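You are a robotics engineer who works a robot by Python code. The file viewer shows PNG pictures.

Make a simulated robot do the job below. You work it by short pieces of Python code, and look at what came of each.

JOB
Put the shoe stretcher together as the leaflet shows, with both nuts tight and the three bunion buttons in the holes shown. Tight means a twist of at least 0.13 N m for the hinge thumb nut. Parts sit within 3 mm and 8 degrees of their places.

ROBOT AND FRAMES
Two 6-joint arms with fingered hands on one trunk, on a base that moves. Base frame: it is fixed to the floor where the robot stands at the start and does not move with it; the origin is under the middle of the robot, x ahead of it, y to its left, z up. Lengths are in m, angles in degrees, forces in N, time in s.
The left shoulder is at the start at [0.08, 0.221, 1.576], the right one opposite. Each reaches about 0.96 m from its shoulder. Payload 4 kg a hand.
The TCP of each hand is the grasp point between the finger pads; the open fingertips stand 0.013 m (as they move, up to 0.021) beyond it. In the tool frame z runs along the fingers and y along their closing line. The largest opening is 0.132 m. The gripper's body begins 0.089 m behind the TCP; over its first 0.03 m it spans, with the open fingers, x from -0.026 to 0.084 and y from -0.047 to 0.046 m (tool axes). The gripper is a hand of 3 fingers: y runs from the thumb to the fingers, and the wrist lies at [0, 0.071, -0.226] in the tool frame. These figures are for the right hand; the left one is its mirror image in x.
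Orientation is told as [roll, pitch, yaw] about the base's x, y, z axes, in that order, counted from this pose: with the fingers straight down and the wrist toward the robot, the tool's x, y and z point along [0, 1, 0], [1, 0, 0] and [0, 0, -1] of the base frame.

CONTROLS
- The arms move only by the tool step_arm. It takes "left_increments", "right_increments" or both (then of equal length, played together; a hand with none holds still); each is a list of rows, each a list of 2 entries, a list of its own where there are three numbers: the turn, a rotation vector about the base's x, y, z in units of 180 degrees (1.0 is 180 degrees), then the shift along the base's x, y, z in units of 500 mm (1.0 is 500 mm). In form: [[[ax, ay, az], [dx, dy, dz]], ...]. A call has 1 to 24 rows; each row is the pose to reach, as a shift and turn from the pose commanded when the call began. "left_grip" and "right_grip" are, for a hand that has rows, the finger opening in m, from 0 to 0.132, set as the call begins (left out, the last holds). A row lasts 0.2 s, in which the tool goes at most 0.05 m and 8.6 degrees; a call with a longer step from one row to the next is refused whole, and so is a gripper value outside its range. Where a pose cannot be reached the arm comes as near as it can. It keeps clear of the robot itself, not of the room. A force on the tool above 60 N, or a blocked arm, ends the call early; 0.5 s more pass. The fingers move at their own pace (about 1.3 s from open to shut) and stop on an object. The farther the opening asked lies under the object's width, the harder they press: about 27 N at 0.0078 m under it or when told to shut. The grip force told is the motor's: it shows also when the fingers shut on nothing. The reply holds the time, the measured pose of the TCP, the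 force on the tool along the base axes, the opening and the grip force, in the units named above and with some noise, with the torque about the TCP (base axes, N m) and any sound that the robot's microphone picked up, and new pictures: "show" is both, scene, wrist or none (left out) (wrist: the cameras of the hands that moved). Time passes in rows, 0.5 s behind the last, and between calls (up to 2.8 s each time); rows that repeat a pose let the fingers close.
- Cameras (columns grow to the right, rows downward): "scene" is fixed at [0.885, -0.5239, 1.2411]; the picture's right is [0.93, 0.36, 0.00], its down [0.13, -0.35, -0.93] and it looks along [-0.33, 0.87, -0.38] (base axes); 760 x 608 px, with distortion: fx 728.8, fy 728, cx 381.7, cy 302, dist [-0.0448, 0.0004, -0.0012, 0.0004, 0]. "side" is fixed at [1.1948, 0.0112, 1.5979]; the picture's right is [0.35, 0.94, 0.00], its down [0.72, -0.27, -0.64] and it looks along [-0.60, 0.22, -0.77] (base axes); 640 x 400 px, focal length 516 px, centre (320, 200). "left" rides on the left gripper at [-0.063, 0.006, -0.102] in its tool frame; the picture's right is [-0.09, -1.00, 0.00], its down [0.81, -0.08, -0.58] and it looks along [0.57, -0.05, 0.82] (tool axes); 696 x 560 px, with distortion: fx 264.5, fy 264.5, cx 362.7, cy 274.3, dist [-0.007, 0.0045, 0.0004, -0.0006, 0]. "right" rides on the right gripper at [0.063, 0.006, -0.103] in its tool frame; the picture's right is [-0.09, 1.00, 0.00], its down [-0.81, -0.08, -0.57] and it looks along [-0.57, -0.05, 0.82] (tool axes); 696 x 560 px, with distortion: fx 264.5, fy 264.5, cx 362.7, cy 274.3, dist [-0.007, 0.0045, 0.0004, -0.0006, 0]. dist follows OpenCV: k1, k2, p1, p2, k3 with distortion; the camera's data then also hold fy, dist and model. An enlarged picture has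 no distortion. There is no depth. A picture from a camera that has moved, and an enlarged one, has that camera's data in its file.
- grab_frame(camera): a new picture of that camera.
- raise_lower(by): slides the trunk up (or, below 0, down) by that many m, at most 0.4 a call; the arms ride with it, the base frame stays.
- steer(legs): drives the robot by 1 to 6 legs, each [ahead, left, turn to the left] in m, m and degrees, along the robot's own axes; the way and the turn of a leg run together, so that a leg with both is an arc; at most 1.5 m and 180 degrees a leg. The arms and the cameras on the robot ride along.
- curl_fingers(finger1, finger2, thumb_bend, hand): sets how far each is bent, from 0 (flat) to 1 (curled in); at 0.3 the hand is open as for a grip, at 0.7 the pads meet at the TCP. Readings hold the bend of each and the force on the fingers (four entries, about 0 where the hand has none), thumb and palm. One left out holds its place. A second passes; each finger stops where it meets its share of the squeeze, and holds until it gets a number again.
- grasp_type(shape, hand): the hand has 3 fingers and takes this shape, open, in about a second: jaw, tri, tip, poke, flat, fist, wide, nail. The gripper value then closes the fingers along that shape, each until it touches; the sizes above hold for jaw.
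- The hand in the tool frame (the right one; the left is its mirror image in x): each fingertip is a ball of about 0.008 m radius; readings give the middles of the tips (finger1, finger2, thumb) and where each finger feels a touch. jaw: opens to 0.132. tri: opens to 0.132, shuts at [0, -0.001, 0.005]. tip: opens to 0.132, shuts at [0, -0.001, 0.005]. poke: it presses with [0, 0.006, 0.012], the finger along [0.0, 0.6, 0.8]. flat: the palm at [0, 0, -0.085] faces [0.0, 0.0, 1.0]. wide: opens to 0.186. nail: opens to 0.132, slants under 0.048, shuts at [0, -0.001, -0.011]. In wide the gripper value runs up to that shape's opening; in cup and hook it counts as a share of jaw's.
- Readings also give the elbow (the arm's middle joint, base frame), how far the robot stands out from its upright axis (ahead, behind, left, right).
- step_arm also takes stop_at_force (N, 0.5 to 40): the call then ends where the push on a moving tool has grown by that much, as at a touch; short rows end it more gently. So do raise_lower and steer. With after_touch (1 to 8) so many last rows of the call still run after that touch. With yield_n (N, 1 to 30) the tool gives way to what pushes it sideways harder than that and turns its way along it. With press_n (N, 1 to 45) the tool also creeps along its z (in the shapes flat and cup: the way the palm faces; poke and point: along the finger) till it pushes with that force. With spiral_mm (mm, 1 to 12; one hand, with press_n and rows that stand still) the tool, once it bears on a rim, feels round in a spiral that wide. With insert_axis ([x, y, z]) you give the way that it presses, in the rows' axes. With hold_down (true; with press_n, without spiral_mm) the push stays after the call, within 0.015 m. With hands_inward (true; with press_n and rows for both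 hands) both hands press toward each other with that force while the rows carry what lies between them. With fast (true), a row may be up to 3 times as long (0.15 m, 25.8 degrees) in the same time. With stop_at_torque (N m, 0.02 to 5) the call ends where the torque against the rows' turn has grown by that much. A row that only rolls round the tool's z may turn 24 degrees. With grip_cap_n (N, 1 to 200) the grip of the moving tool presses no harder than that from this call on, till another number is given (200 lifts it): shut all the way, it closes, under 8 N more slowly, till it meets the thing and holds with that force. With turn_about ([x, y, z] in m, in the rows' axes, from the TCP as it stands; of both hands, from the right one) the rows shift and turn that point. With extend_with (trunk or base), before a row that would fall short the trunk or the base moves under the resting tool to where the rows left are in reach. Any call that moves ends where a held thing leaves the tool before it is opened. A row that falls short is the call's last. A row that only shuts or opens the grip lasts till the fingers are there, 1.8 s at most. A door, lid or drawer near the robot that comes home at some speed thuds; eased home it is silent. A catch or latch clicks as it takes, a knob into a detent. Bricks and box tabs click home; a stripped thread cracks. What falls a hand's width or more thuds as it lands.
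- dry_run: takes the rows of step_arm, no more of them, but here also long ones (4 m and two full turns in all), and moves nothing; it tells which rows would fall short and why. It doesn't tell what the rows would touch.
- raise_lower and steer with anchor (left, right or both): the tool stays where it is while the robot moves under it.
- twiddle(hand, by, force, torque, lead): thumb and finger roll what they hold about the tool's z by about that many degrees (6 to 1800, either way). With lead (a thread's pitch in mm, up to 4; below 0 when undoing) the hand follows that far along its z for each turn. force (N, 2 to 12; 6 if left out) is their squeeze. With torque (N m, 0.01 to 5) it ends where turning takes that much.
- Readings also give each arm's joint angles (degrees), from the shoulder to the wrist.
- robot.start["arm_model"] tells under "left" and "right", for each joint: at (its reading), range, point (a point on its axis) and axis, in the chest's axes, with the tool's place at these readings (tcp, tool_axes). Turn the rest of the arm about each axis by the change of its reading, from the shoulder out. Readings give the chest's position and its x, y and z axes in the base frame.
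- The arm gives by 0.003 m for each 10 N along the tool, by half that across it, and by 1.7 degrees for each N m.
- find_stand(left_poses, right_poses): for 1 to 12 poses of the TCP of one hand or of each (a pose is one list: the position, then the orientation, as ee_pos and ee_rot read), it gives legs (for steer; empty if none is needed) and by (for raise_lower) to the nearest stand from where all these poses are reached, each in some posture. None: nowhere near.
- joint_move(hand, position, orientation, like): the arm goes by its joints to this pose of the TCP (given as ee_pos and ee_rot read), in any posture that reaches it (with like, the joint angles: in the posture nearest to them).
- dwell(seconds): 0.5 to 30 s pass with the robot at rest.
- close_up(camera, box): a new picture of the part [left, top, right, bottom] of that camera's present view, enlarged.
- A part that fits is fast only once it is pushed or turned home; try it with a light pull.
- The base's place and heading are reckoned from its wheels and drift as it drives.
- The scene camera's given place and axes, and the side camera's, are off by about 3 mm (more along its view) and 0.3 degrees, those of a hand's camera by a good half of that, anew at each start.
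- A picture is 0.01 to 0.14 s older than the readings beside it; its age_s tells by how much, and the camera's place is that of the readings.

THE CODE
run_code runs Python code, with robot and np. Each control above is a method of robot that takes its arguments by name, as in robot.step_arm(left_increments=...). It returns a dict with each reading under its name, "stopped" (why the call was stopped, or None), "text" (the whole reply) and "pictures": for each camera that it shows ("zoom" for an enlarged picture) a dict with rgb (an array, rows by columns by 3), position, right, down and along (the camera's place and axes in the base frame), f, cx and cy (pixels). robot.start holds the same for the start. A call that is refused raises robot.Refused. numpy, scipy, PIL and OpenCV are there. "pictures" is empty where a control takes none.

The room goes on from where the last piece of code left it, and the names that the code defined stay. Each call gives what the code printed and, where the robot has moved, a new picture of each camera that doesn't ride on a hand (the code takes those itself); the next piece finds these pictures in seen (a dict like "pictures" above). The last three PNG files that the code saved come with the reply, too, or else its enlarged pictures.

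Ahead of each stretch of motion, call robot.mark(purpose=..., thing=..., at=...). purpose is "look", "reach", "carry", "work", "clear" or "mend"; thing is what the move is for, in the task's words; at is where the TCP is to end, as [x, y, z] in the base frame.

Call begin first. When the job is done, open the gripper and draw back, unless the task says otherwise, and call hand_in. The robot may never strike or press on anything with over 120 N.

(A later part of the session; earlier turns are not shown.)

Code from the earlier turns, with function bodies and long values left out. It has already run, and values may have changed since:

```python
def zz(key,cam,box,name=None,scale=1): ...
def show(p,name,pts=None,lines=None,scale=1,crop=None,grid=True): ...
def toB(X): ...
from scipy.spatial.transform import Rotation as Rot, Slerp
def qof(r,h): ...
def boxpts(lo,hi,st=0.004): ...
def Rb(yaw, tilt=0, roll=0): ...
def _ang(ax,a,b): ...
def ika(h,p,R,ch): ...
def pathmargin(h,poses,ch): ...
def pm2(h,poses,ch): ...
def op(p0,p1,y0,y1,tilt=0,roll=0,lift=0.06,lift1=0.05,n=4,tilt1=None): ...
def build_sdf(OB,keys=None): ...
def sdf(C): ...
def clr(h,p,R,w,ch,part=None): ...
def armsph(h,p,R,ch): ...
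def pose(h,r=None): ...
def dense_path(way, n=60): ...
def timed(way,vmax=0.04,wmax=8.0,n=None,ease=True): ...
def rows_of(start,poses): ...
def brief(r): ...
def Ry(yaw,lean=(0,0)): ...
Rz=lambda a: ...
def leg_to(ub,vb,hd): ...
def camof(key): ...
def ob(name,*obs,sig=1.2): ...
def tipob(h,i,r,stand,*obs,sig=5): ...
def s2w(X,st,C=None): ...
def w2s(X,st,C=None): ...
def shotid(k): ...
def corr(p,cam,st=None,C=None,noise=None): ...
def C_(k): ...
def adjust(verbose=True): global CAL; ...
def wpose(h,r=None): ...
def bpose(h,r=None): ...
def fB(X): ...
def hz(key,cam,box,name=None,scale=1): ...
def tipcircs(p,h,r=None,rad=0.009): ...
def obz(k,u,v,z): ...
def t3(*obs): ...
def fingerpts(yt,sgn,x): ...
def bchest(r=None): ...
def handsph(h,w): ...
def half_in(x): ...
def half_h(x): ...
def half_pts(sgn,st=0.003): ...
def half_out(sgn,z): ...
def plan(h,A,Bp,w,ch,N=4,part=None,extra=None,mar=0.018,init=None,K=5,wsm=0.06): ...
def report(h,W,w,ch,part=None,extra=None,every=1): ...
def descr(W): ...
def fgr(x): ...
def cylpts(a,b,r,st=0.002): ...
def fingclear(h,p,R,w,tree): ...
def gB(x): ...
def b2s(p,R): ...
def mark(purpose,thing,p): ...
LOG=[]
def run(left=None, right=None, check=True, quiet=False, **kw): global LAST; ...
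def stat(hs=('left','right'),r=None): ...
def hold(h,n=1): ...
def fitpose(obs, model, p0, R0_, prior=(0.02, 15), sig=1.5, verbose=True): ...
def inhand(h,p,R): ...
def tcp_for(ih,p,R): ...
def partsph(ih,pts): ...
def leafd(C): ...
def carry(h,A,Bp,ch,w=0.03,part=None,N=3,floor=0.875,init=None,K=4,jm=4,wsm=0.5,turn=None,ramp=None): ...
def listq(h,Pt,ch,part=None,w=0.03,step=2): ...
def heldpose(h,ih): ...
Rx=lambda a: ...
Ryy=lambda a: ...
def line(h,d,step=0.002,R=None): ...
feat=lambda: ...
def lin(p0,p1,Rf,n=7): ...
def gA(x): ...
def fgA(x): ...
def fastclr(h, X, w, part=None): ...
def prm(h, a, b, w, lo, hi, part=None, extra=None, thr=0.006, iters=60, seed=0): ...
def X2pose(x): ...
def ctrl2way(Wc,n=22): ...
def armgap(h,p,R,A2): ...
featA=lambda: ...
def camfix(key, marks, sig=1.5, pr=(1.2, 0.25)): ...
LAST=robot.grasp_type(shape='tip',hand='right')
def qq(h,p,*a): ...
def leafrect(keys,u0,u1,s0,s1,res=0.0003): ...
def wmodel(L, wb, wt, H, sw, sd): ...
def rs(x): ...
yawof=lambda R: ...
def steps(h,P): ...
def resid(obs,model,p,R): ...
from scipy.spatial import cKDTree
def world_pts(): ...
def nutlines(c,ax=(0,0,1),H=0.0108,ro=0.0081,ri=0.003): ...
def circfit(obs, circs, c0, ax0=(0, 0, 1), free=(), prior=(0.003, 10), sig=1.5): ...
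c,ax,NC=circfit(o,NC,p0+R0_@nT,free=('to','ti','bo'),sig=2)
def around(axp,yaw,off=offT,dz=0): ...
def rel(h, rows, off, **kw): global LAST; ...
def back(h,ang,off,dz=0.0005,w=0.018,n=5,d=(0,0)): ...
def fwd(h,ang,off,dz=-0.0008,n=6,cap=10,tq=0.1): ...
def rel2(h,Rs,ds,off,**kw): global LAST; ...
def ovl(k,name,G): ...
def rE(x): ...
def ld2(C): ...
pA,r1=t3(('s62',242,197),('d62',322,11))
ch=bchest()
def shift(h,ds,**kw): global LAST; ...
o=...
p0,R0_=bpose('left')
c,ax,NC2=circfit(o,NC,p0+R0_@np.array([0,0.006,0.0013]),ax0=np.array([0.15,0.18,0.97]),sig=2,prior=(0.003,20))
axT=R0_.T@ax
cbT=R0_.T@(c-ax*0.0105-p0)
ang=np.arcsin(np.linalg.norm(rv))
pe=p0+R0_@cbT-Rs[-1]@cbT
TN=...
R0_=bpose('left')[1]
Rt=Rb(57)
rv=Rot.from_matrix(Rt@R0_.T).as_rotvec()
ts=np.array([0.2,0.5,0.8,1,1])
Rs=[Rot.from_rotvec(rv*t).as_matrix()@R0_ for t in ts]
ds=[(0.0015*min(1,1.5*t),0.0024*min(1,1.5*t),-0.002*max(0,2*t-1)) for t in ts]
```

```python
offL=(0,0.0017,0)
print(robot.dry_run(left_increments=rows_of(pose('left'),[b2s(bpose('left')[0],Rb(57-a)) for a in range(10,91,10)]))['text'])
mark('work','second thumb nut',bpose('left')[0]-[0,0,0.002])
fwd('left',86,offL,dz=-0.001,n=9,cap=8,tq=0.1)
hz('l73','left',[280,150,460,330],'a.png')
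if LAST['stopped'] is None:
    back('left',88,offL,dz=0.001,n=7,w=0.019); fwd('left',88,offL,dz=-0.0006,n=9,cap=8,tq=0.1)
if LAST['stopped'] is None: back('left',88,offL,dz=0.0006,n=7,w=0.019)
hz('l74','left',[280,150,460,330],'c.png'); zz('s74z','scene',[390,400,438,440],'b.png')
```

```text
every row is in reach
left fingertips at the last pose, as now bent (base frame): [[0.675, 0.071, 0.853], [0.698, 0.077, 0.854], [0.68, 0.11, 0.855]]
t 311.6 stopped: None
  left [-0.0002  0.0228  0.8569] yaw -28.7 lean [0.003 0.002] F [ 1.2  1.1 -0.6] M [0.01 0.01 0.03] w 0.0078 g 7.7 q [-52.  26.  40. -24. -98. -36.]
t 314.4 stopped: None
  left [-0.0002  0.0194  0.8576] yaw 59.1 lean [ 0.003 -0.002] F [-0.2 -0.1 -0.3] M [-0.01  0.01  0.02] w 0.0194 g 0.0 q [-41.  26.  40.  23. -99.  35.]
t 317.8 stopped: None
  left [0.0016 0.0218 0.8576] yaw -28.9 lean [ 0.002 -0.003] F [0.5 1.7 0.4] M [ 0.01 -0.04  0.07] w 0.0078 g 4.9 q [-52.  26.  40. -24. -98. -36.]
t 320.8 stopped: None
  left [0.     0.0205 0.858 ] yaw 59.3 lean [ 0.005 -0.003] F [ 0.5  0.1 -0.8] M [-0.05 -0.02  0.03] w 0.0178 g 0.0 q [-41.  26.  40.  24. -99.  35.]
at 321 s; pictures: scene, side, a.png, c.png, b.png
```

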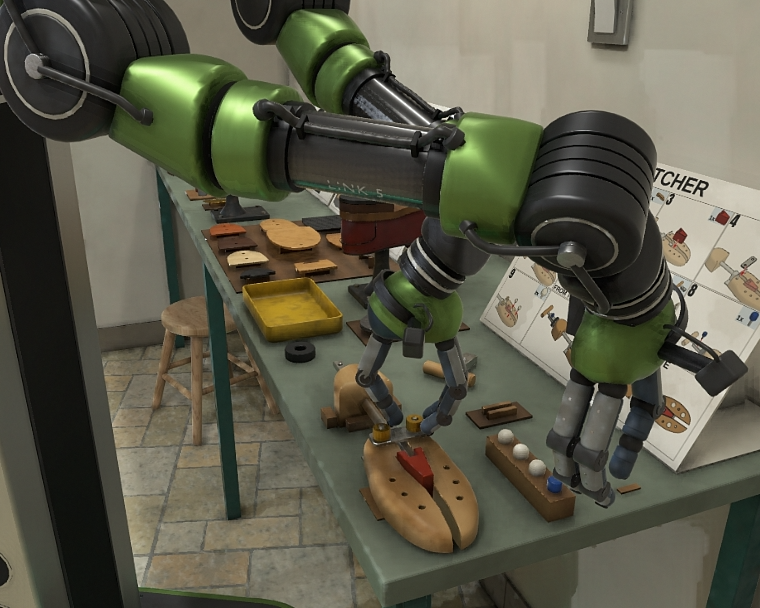

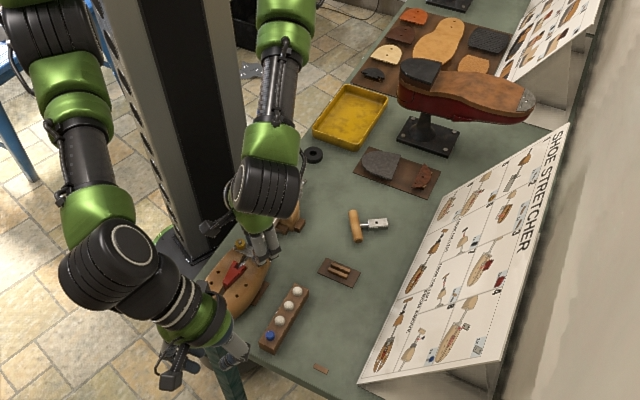

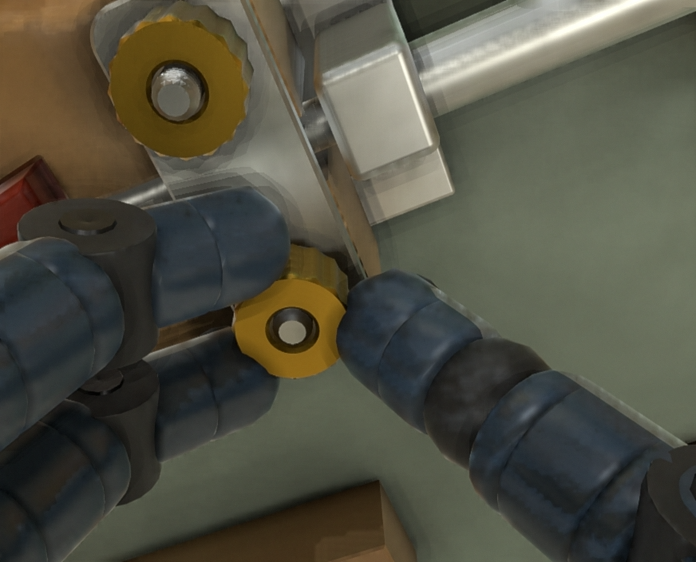

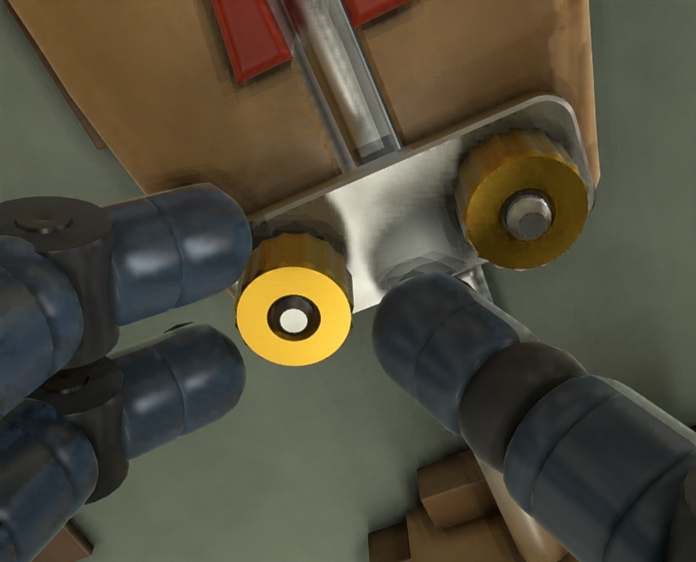

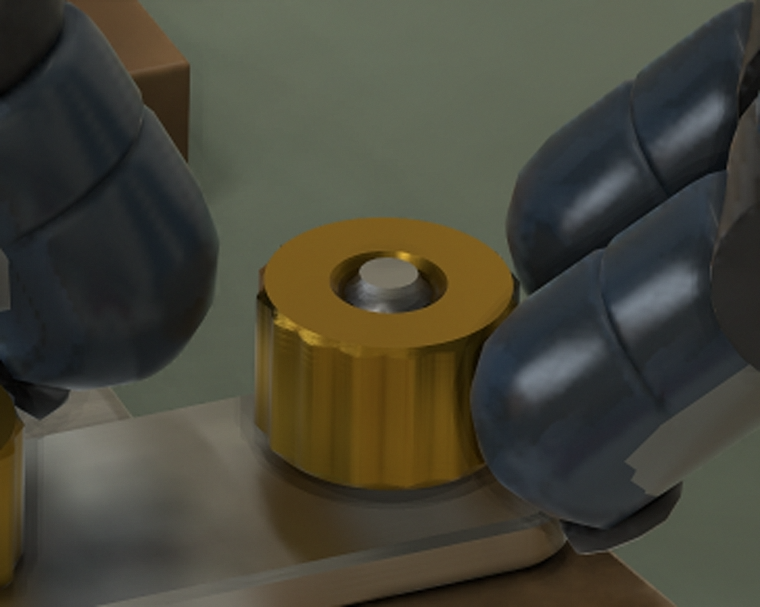

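```python
hz('l75','left',[280,150,460,330],'c.png'); zz('s75z','scene',[390,400,438,440],'b.png')
p0,R0_=bpose('left')
for k,u,v,zt in(('l72',301,332,0.8559),('l74',294,315,0.8554)):
    pass
c=obz('l74',294,315,0.8554); print((R0_.T@(c-p0)).round(4))
print([ (r['time'],bpose('left',r)[0].round(4).tolist(),r['chest position']) for r in LOG[-6:]])
```

```text
[0.0003 0.0023 0.0026]
[(307.2, [-0.0008, 0.0172, 0.859], [0.2859, 0.087, 1.5757]), (308.3, [0.0005, 0.0208, 0.8579], [0.2865, 0.0865, 1.5756]), (311.6, [-0.0002, 0.0228, 0.8569], [0.2855, 0.0868, 1.5749]), (314.4, [-0.0002, 0.0194, 0.8576], [0.2854, 0.0873, 1.5749]), (317.8, [0.0016, 0.0218, 0.8576], [0.2856, 0.0867, 1.5749]), (320.8, [0.0, 0.0205, 0.858], [0.2855, 0.087, 1.5749])]
at 321 s; pictures: c.png, b.png
```

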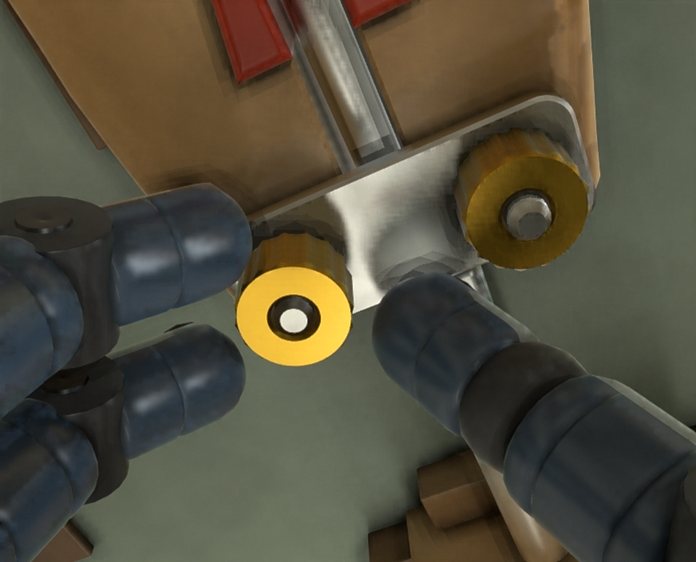

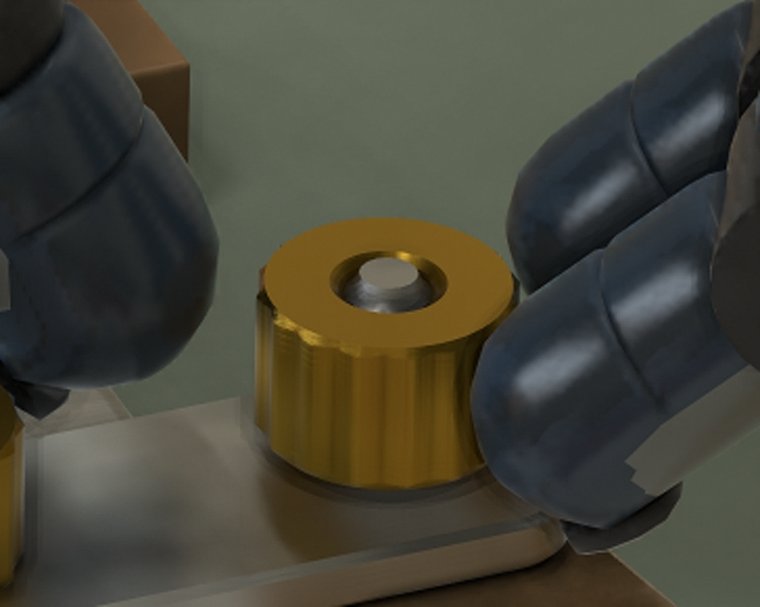

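```python
for i in range(5):
    fwd('left',88,offL,dz=-0.0005,n=9,cap=8,tq=0.1)
    if LAST['stopped'] is not None: break
    back('left',88,offL,dz=0.00035,n=7,w=0.02,d=(0.0006,-0.0003) if i==0 else (0,0))
hz('l76','left',[280,150,460,330],'c.png'); zz('s76z','scene',[390,400,438,440],'b.png')
```

```text
t 323.8 stopped: None
  left [-0.0005  0.0235  0.8579] yaw -28.6 lean [ 0.002 -0.003] F [ 0.2  3.  -0.4] M [ 0.   -0.04  0.03] w 0.0071 g 6.1 q [-52.  26.  40. -24. -99. -36.]
t 326.9 stopped: None
  left [-0.0003  0.0197  0.8578] yaw 59.3 lean [ 0.005 -0.001] F [-0.1  0.1  0.4] M [ 0.03 -0.03  0.  ] w 0.0186 g 0.2 q [-41.  27.  40.  23. -99.  35.]
t 330.3 stopped: None
  left [0.0005 0.0232 0.8572] yaw -28.8 lean [0.    0.004] F [-0.6  3.8 -0.9] M [ 0.02  0.02 -0.01] w 0.0079 g 7.9 q [-52.  26.  40. -24. -98. -36.]
t 333.3 stopped: None
  left [-0.0001  0.0197  0.8587] yaw 59.5 lean [-0. -0.] F [-0.1 -0.4 -0.5] M [ 0.02 -0.03 -0.01] w 0.0203 g 0.0 q [-41.  26.  40.  24. -99.  35.]
t 336.4 stopped: None
  left [-0.0028  0.0239  0.8579] yaw -28.7 lean [0.006 0.003] F [-1.5  2.8 -0.3] M [-0.    0.01  0.04] w 0.0091 g 7.7 q [-52.  27.  39. -24. -98. -36.]
t 339.3 stopped: None
  left [0.0011 0.0218 0.8579] yaw 59.0 lean [0.003 0.004] F [-0.2  0.4  0.2] M [-0.01 -0.03 -0.01] w 0.0204 g 0.0 q [-41.  27.  39.  24. -99.  34.]
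t 342.6 stopped: None
  left [0.001  0.0225 0.8571] yaw -28.6 lean [0.003 0.006] F [-0.3  0.4  1.7] M [-0.03 -0.04  0.  ] w 0.0096 g 7.5 q [-52.  26.  40. -24. -98. -36.]
t 345.4 stopped: None
  left [-0.0005  0.0199  0.858 ] yaw 59.5 lean [-0.002 -0.001] F [-0.4  0.1  0.3] M [ 0.02 -0.03 -0.01] w 0.02 g 0.1 q [-41.  26.  40.  24. -99.  35.]
t 348.7 stopped: None
  left [-0.0004  0.0235  0.8581] yaw -28.6 lean [0.004 0.004] F [-0.9  1.  -1.4] M [ 0.04 -0.02  0.04] w 0.0087 g 7.8 q [-52.  27.  39. -24. -98. -36.]
t 351.5 stopped: None
  left [0.0003 0.0201 0.8576] yaw 59.5 lean [0.002 0.003] F [ 0.6 -0.3 -0.8] M [-0.04  0.02  0.04] w 0.0193 g 0.0 q [-41.  26.  40.  24. -99.  35.]
at 351 s; pictures: scene, side, c.png, b.png
```

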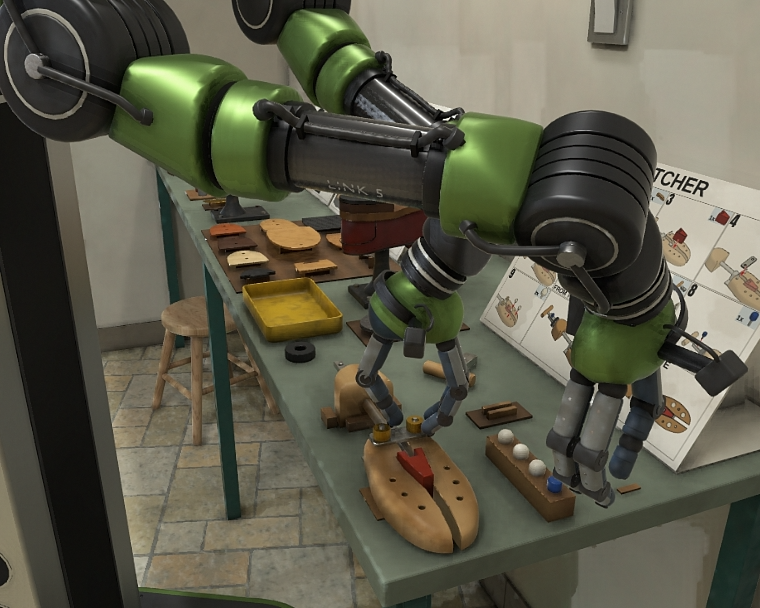

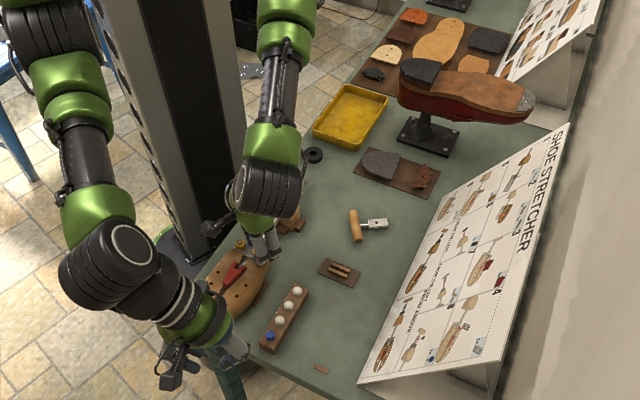

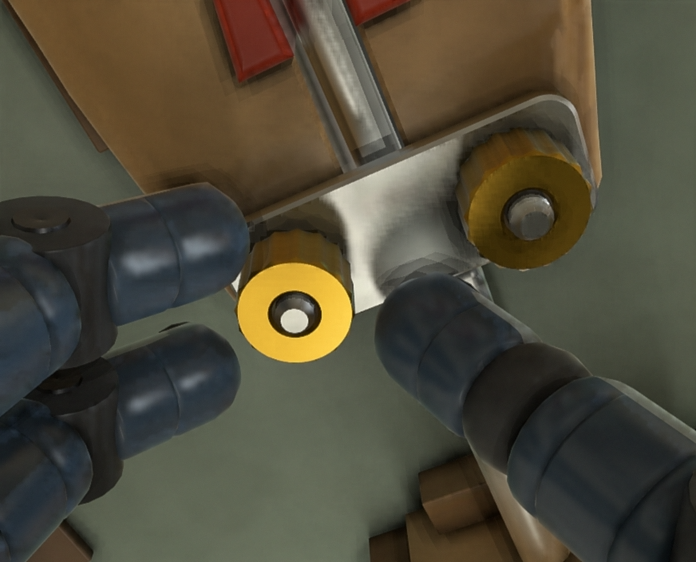

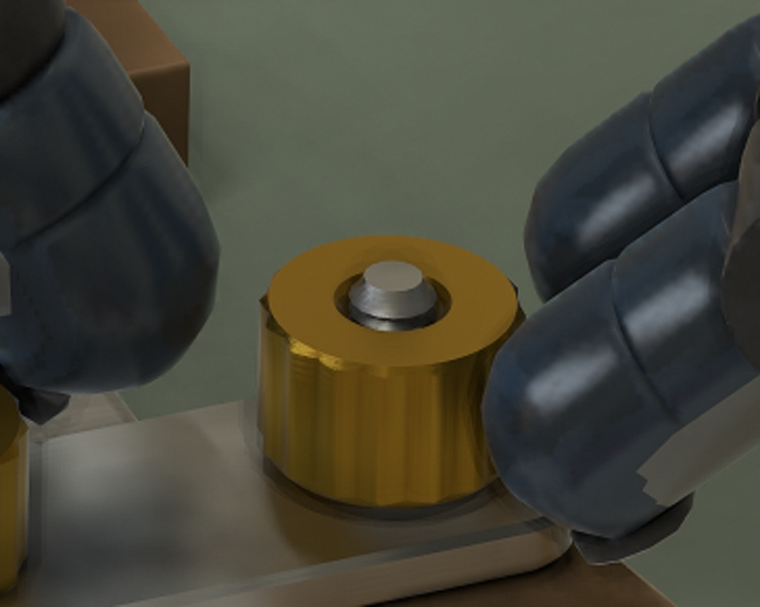

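```python
for i in range(5):
    fwd('left',88,offL,dz=-0.0005,n=9,cap=8,tq=0.09)
    if LAST['stopped'] is not None or i==4: break
    back('left',88,offL,dz=0.00015,n=7,w=0.02)
    if i==3: zz('s77z','scene',[390,400,438,440],'a.png')
print([l for l in LAST['text'].split('\n') if l.startswith('left_') and ('finger' in l or 'touch' in l)])
hz('l77','left',[280,150,460,330],'c.png'); zz('s77y','scene',[390,400,438,440],'b.png')
```

```text
t 354.6 stopped: None
  left [0.0011 0.0222 0.8574] yaw -28.6 lean [0.003 0.002] F [-0.6  4.2 -0.2] M [-0.01  0.02  0.01] w 0.0084 g 7.6 q [-52.  27.  39. -24. -98. -36.]
t 357.3 stopped: None
  left [-0.0007  0.0196  0.8563] yaw 59.3 lean [-0.002 -0.001] F [-0.3  1.3 -0.6] M [0.01 0.01 0.01] w 0.0201 g 0.0 q [-41.  26.  40.  24. -99.  35.]
t 360.6 stopped: None
  left [-0.0003  0.0236  0.8562] yaw -28.8 lean [ 0.007 -0.002] F [-1.   3.5 -0.2] M [ 0.04 -0.03  0.04] w 0.0034 g 8.2 q [-52.  27.  39. -24. -98. -36.]
t 363.6 stopped: None
  left [0.0017 0.0206 0.8564] yaw 59.6 lean [-0.003 -0.002] F [-0.8 -0.5  2.1] M [-0.05  0.09 -0.03] w 0.0206 g 0.0 q [-41.  27.  39.  24. -98.  35.]
t 366.8 stopped: None
  left [-0.0005  0.0239  0.8564] yaw -28.7 lean [0.003 0.002] F [-1.6  3.9  0.2] M [-0.   -0.05  0.03] w 0.0007 g 8.0 q [-52.  26.  39. -24. -98. -36.]
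t 370.4 stopped: None
  left [0.0014 0.0205 0.8553] yaw 59.3 lean [0.005 0.001] F [ 0.1 -0.5  0.4] M [-0.04 -0.02 -0.01] w 0.0212 g 0.1 q [-41.  27.  38.  23. -98.  34.]
t 373.6 stopped: None
  left [-0.0034  0.0249  0.856 ] yaw -28.5 lean [0.011 0.002] F [-6.3  2.8  2.9] M [0.01 0.   0.02] w 0.0003 g 8.0 q [-52.  27.  39. -24. -98. -36.]
t 377.7 stopped: None
  left [-0.0002  0.022   0.8571] yaw 59.0 lean [0.001 0.001] F [-0.2 -0.6  1.1] M [ 0.03  0.   -0.01] w 0.0208 g 0.0 q [-41.  27.  38.  23. -98.  34.]
t 381.0 stopped: None
  left [-0.0007  0.0269  0.855 ] yaw -28.6 lean [0.01  0.007] F [-5.8  6.7  0.4] M [ 0.04  0.   -0.03] w 0.0 g 7.5 q [-52.  27.  38. -24. -98. -36.]
['left_finger forces: [1.9, 0.3, 0.0, 0.0, 6.5, 0.0]', 'left_fingertips: [[-0.0116, -0.0067, 0.0018], [0.0127, 0.0009, 0.0035], [0.0001, -0.0062, 0.0029]]', 'left_touch: [[-0.0084, -0.0015, 0.0069], -, [-0.0008, -0.0034, 0.0018]]']
at 381 s; pictures: scene, side, a.png, c.png, b.png
```

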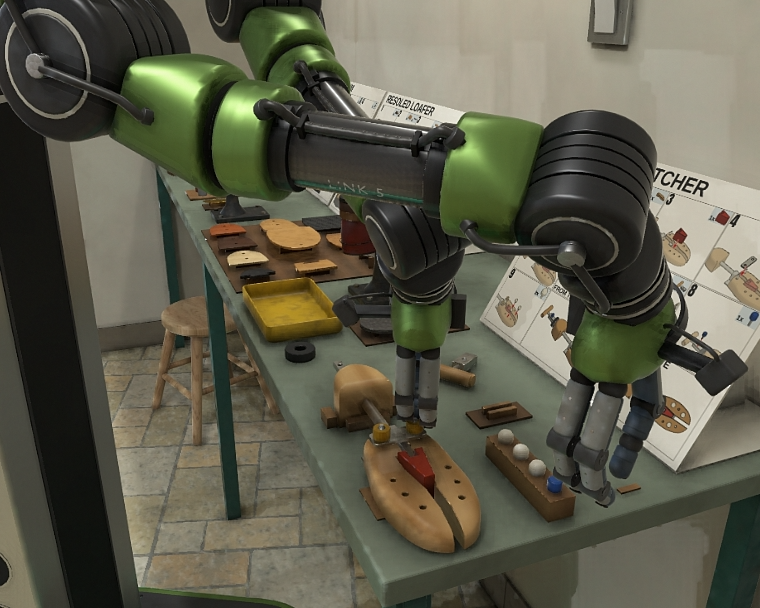

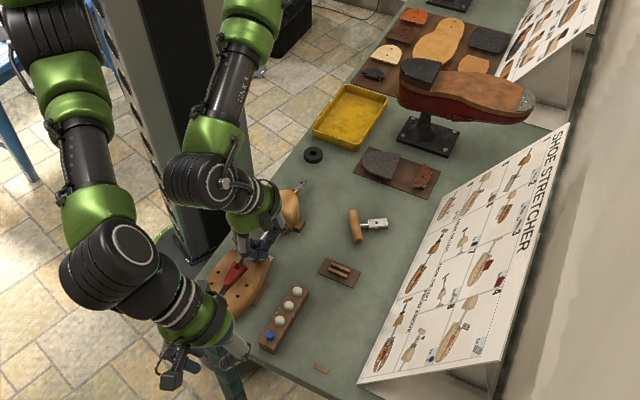

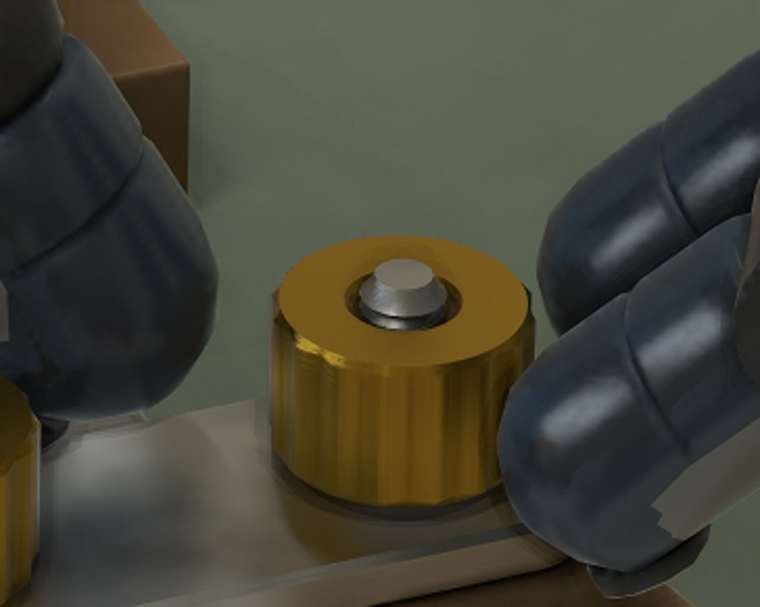

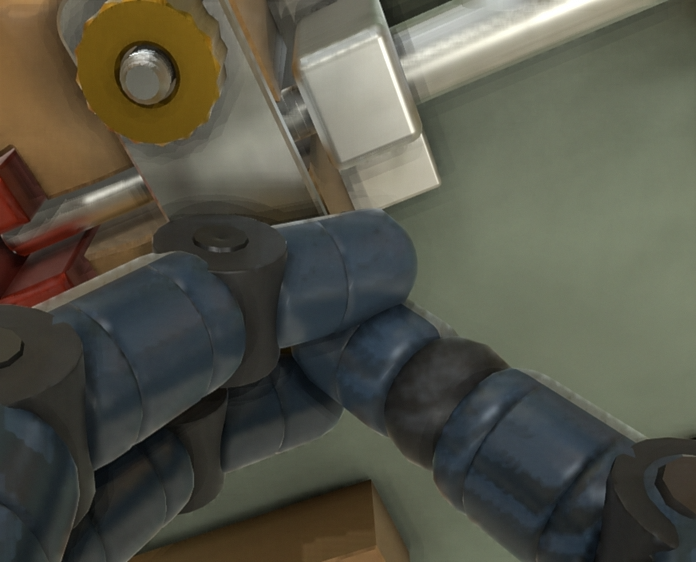

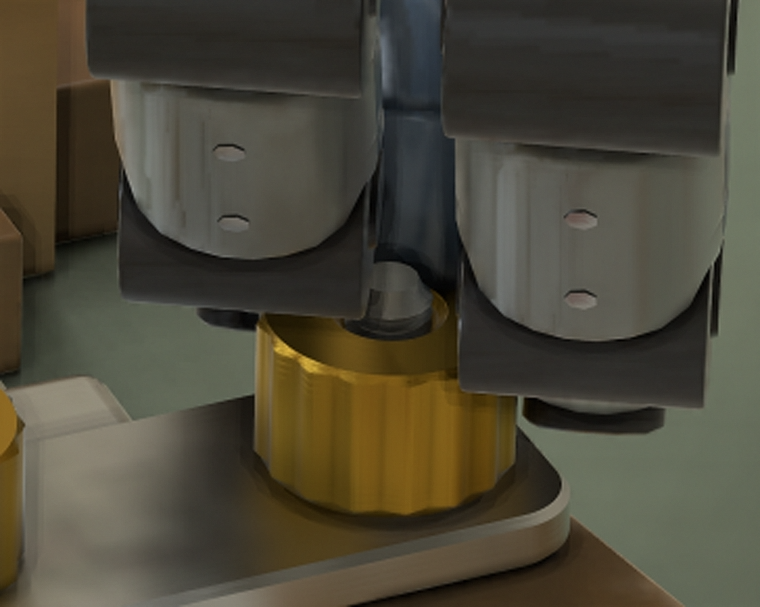

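```python
mark('mend','second thumb nut',bpose('left')[0]+[0,0,0.0015])
rel('left',[(0,(0,0,0))]*3+[(88*t,(0,0,0.0018*min(1,3*t))) for t in np.linspace(0,1,8)[1:]],offL,left_grip=0.02)
print([l for l in LAST['text'].split('\n') if l.startswith('left_') and ('finger' in l or 'touch' in l)])
hz('l78','left',[280,150,460,330],'c.png'); zz('s78z','scene',[390,400,438,440],'b.png'); zz('s78','scene',[335,400,515,570],'a.png')
```

```text
t 385.2 stopped: None
  left [0.0007 0.0205 0.8556] yaw 59.1 lean [0.001 0.001] F [-0.2 -0.8  0.6] M [-0.01 -0.01 -0.06] w 0.021 g 0.0 q [-41.  27.  38.  23. -98.  34.]
['left_finger forces: [0.1, 0.1, 0.1, 0.1, 0.1, 0.0]', 'left_fingertips: [[-0.0119, 0.0193, 0.006], [0.0114, 0.0193, 0.0055], [-0.0005, -0.0199, 0.0038]]']
at 385 s; pictures: scene, side, c.png, b.png, a.png
```

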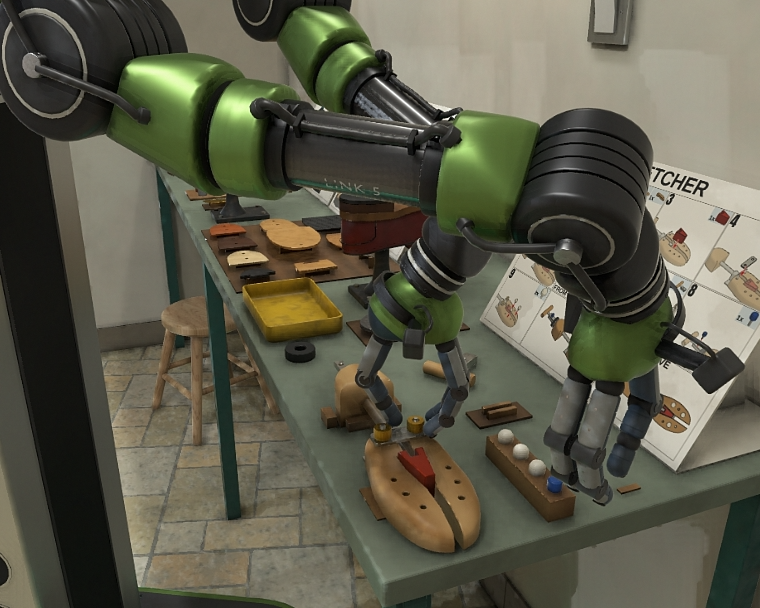

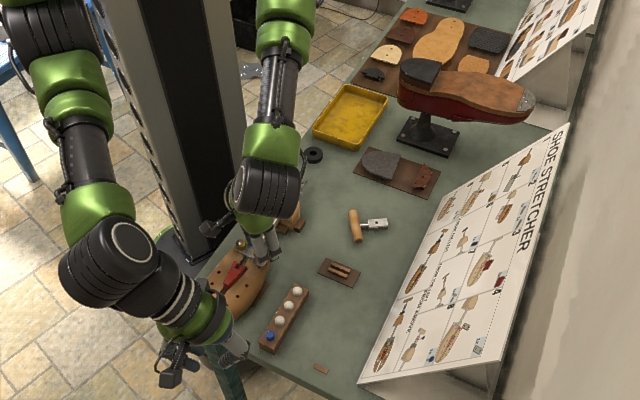

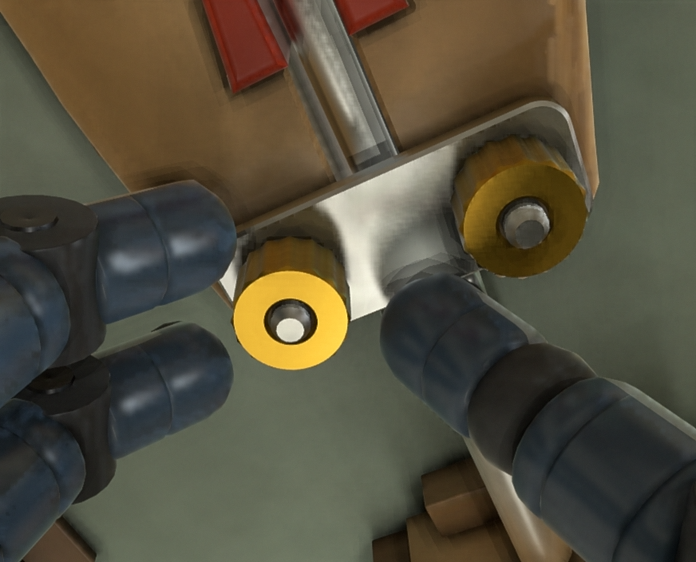

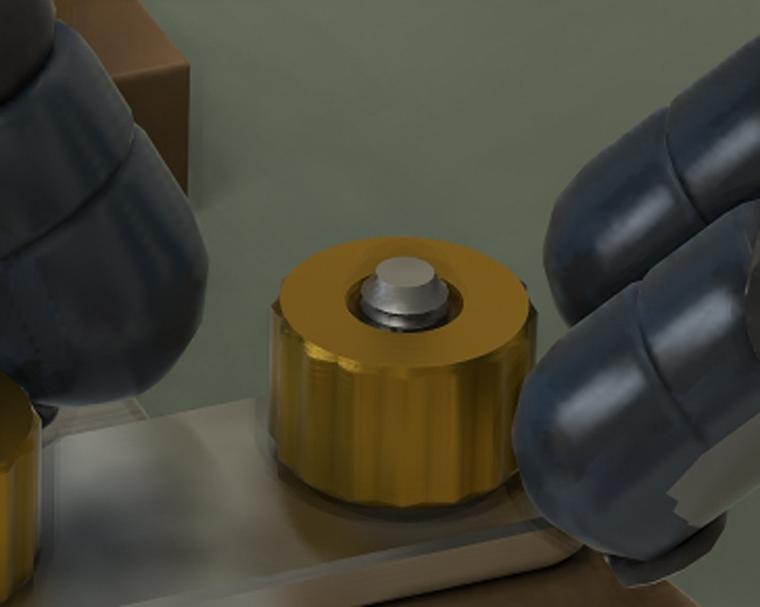

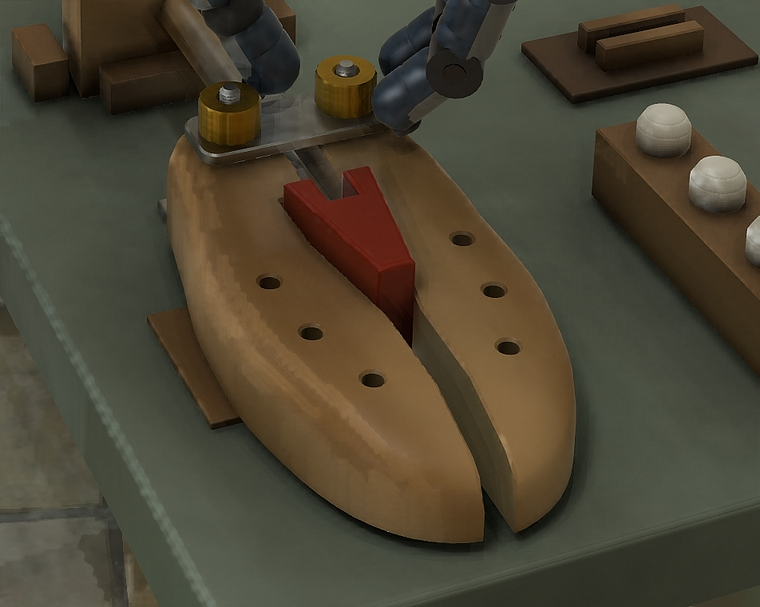

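```python
for r in LOG[-34::3]+[LOG[-2],LOG[-1]]: print(r['time'],bpose('right',r)[0].round(4),r['right_force'],r['chest position'],r['robot x, y, heading'],np.round(qof(r,'right'),1),r['chest axes'][0])
print(LAST['text'])
```

```text
287.5 [0.2165 0.0843 0.9145] [0.7, -0.8, -0.5] [0.2864, 0.0888, 1.5753] [0.2802, 0.0823, 15.5] [ 12.9   7.9  77.1  36.8 -67.2 110.4] [0.9642, 0.2652, -0.0019]
294.4 [0.2176 0.0831 0.9152] [0.5, 0.1, 1.3] [0.2836, 0.088, 1.5753] [0.2802, 0.0823, 15.5] [ 12.9   7.9  77.1  36.8 -67.1 110.4] [0.9642, 0.2652, -0.0015]
303.1 [0.2176 0.085  0.9147] [0.3, -0.4, -0.2] [0.2865, 0.0874, 1.5757] [0.2802, 0.0823, 15.5] [ 12.9   7.8  77.3  36.8 -67.2 110.4] [0.9642, 0.2652, -0.0026]
308.3 [0.218  0.085  0.9146] [0.6, -0.5, 0.1] [0.2865, 0.0865, 1.5756] [0.2802, 0.0823, 15.5] [ 12.9   7.8  77.3  36.7 -67.2 110.4] [0.9642, 0.2652, -0.0027]
317.8 [0.2176 0.0847 0.9148] [0.9, -0.2, -0.4] [0.2856, 0.0867, 1.5749] [0.2802, 0.0823, 15.5] [ 12.9   7.8  77.3  36.7 -67.2 110.4] [0.9642, 0.2651, -0.0023]
326.9 [0.2179 0.0847 0.9146] [1.4, -0.4, 0.6] [0.2858, 0.0866, 1.5749] [0.2802, 0.0823, 15.5] [ 12.9   7.8  77.3  36.8 -67.2 110.4] [0.9642, 0.2651, -0.0024]
336.4 [0.2174 0.0849 0.9149] [-0.5, 0.6, 0.1] [0.2855, 0.0873, 1.5749] [0.2802, 0.0823, 15.5] [ 12.9   7.8  77.3  36.8 -67.2 110.4] [0.9642, 0.2652, -0.0022]
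345.4 [0.2176 0.0847 0.9148] [-0.1, -0.8, 0.6] [0.2856, 0.087, 1.5749] [0.2802, 0.0823, 15.5] [ 12.9   7.8  77.3  36.8 -67.2 110.4] [0.9642, 0.2651, -0.0023]
354.6 [0.2175 0.0846 0.9148] [0.8, 0.2, 0.8] [0.2856, 0.087, 1.575] [0.2802, 0.0823, 15.5] [ 12.9   7.8  77.3  36.8 -67.2 110.4] [0.9642, 0.2651, -0.0023]
363.6 [0.2175 0.0847 0.9149] [-1.0, 0.1, -0.1] [0.2853, 0.0871, 1.575] [0.2802, 0.0823, 15.5] [ 12.9   7.8  77.3  36.8 -67.2 110.4] [0.9642, 0.2651, -0.0022]
373.6 [0.2175 0.0829 0.9157] [0.3, -0.2, -0.3] [0.2844, 0.0876, 1.5748] [0.2802, 0.0824, 15.5] [ 12.9   7.9  77.2  36.8 -67.2 110.4] [0.9642, 0.2653, -0.0021]
385.2 [0.2172 0.0821 0.9164] [0.0, -0.4, 0.3] [0.2834, 0.0875, 1.5757] [0.28, 0.0824, 15.5] [ 12.9   7.8  77.3  36.8 -67.2 110.4] [0.9642, 0.2651, -0.0009]
381.0 [0.2176 0.0835 0.9159] [0.8, -0.4, -0.5] [0.2848, 0.0872, 1.5767] [0.2802, 0.0823, 15.5] [ 12.9   7.8  77.3  36.8 -67.2 110.4] [0.9642, 0.2652, -0.0023]
385.2 [0.2172 0.0821 0.9164] [0.0, -0.4, 0.3] [0.2834, 0.0875, 1.5757] [0.28, 0.0824, 15.5] [ 12.9   7.8  77.3  36.8 -67.2 110.4] [0.9642, 0.2651, -0.0009]
time: 385.2
left_ee_pos: [0.6841, 0.0908, 0.8557]
left_ee_rot: [0.0, 0.1, 12.1]
left_force: [-0.7, -0.4, 0.6]
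left_moment: [-0.01, 0.0, -0.06]
left_gripper_width: 0.021
left_grasp_force: 0.0
left_shape: jaw
left_bend: [0.63, 0.63, 0.64]
left_finger forces: [0.1, 0.1, 0.1, 0.1, 0.1, 0.0]
left_fingertips: [[-0.0119, 0.0193, 0.006], [0.0114, 0.0193, 0.0055], [-0.0005, -0.0199, 0.0038]]
left_joint angles: [-40.9, 27.4, 0.0, 38.0, 23.4, -98.2, 34.2]
left_elbow: [0.4836, 0.2323, 1.26]
right_ee_pos: [0.8769, -0.0254, 0.9165]
right_ee_rot: [0.4, -0.3, -117.2]
right_force: [0.0, -0.4, 0.3]
right_moment: [0.01, -0.03, 0.0]
right_gripper_width: 0.0234
right_grasp_force: 0.0
right_shape: tip
right_bend: [0.63, 0.63, 0.63]
right_finger forces: [0.0, 0.0, 0.0, 0.0, 0.0, 0.0]
right_fingertips: [[0.0119, 0.0194, 0.0057], [-0.0119, 0.0189, 0.0052], [-0.0006, -0.0214, 0.0041]]
right_joint angles: [12.9, 7.8, 0.0, 77.3, 36.8, -67.2, 110.4]
right_elbow: [0.5091, -0.102, 1.21]
left joints allow a turn about the tool's z of: [220.0, -130.0]
trunk travel left (down, up): [-0.828, 0.012]
robot x, y, heading: [0.28, 0.0824, 15.5]
stands out: [0.612, 0.29, 0.321, 0.382]
chest position: [0.2834, 0.0875, 1.5757]
chest axes: [[0.9642, 0.2651, -0.0009], [-0.2651, 0.9642, 0.0003], [0.0009, 0.0, 1.0]]
at 385 s; pictures: none, as the robot has not moved
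```

```python
def nut_in_tool(k,ptB,ptA,depthB):
    # both post tips seen by the hand camera, 36 mm apart and level: gives their height under the camera
    p0,R0_=bpose('left')
    f=lambda z:np.linalg.norm(obz(k,*ptB,z)-obz(k,*ptA,z))-0.036
    from scipy.optimize import brentq
    z=brentq(f,0.83,0.88); B=obz(k,*ptB,z); t=R0_.T@(B-p0); return t,B
print(nut_in_tool('l78',(290,330),(526,232),0))
T,cs=tipcircs(C_('s78z'),'left',rad=0.0083); show(C_('s78z'),'b.png',lines=cs); print([toB(t).round(4) for t in T])
T,cs=tipcircs(C_('l78'),'left',rad=0.0083); show(C_('l78'),'c.png',lines=cs)
print(obz('s78z',405,271,0.8561))
```

```text
(array([0.0009, 0.0022, 0.0008]), array([0.001 , 0.0228, 0.8548]))
[array([0.0208, 0.0309, 0.8496]), array([0.0008, 0.0429, 0.8501]), array([-0.0091,  0.0031,  0.8518])]
[0.0005 0.0236 0.8561]
at 385 s; pictures: b.png, c.png
```

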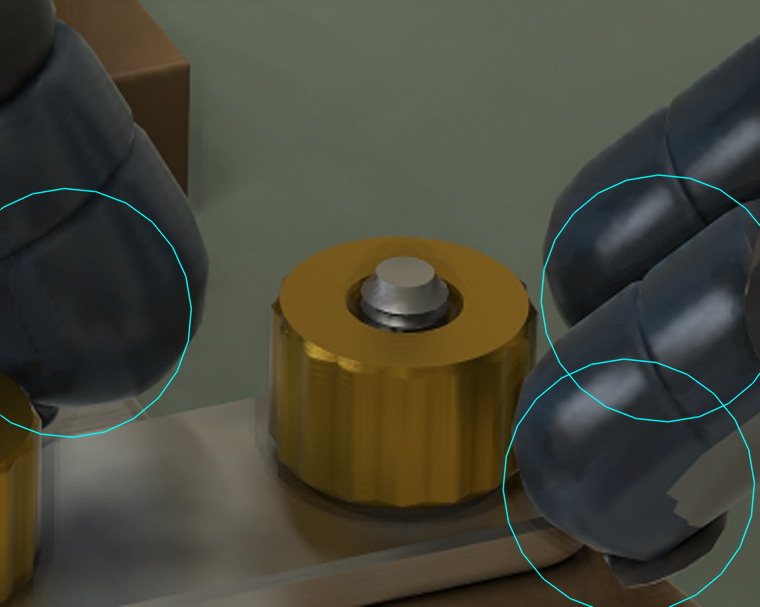

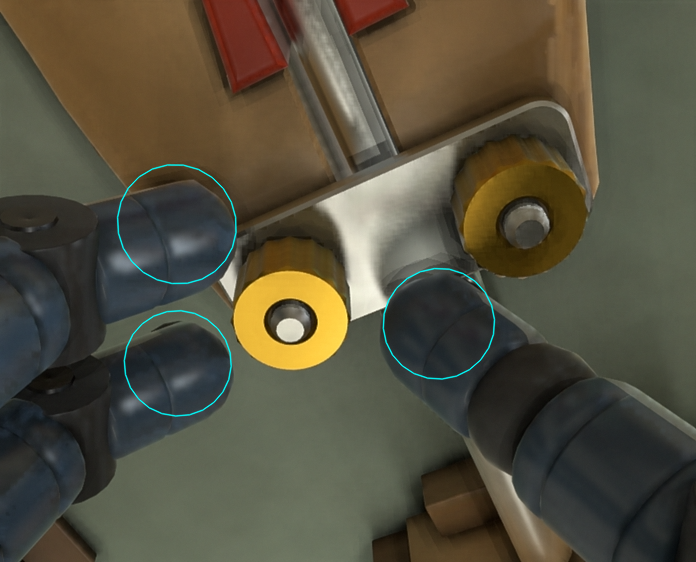

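```python
def fwd2(h,ang,off,dz=-0.0003,n=9,cap=8,tq=0.09,w=0.005,pre=2):
    return rel(h,[(0,(0,0,0))]*pre+[(-ang*t,(0,0,dz*t)) for t in np.linspace(0,1,n+1)[1:]],off,grip_cap_n=cap,stop_at_torque=tq,**{h+'_grip':w})
def fing(h): print([l for l in LAST['text'].split('\n') if l.startswith(h+'_') and ('finger' in l or 'touch' in l)])
offL=(0.0005,0.0022,0)
mark('work','second thumb nut',bpose('left')[0])
fwd2('left',86,offL); fing('left'); hz('l79','left',[280,150,460,330],'a.png')
if LAST['stopped'] is None:
    back('left',86,offL,dz=0.0002,n=7,w=0.02); fwd2('left',86,offL); fing('left')
if LAST['stopped'] is None: back('left',86,offL,dz=0.0002,n=7,w=0.02)
hz('l80','left',[280,150,460,330],'c.png'); zz('s80z','scene',[390,400,438,440],'b.png')
```

```text
t 389.0 stopped: None
  left [0.0001 0.0231 0.8568] yaw -26.7 lean [ 0.005 -0.002] F [ 0.3  3.1 -0.1] M [ 0.02 -0.05  0.03] w 0.0078 g 6.2 q [-52.  27.  39. -23. -99. -34.]
['left_finger forces: [1.4, 4.9, 0.0, 0.0, 4.4, 0.0]', 'left_fingertips: [[-0.0117, 0.0099, 0.0046], [0.0122, 0.0114, 0.0049], [0.0003, -0.0115, 0.0036]]', 'left_touch: [[-0.0065, 0.0069, 0.0043], [0.0069, 0.0078, 0.0053], [0.0008, -0.0074, 0.0041]]']
t 392.1 stopped: None
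  left [0.0016 0.0196 0.8564] yaw 59.4 lean [0.002 0.003] F [-0.7 -0.3 -1.1] M [-0.02  0.03 -0.02] w 0.0207 g 0.0 q [-41.  27.  39.  24. -99.  34.]
t 395.6 stopped: None
  left [-0.0015  0.0235  0.8565] yaw -26.8 lean [0.002 0.001] F [-0.4  1.7  0.2] M [0.01 0.04 0.02] w 0.0119 g 8.3 q [-52.  27.  39. -23. -99. -34.]
['left_finger forces: [2.8, 4.5, 0.0, 0.0, 5.5, 0.1]', 'left_fingertips: [[-0.0121, 0.0128, 0.0041], [0.0128, 0.0127, 0.0033], [0.0, -0.0123, 0.0035]]', 'left_touch: [[-0.0062, 0.0098, 0.0047], [0.007, 0.0073, 0.004], [0.0018, -0.0058, 0.0041]]']
t 398.4 stopped: None
  left [0.0012 0.0197 0.8574] yaw 59.3 lean [ 0.002 -0.001] F [-0.2  1.5  0.2] M [-0.02  0.03 -0.04] w 0.0221 g 0.0 q [-41.  27.  39.  23. -99.  35.]
at 398 s; pictures: scene, side, a.png, c.png, b.png
```

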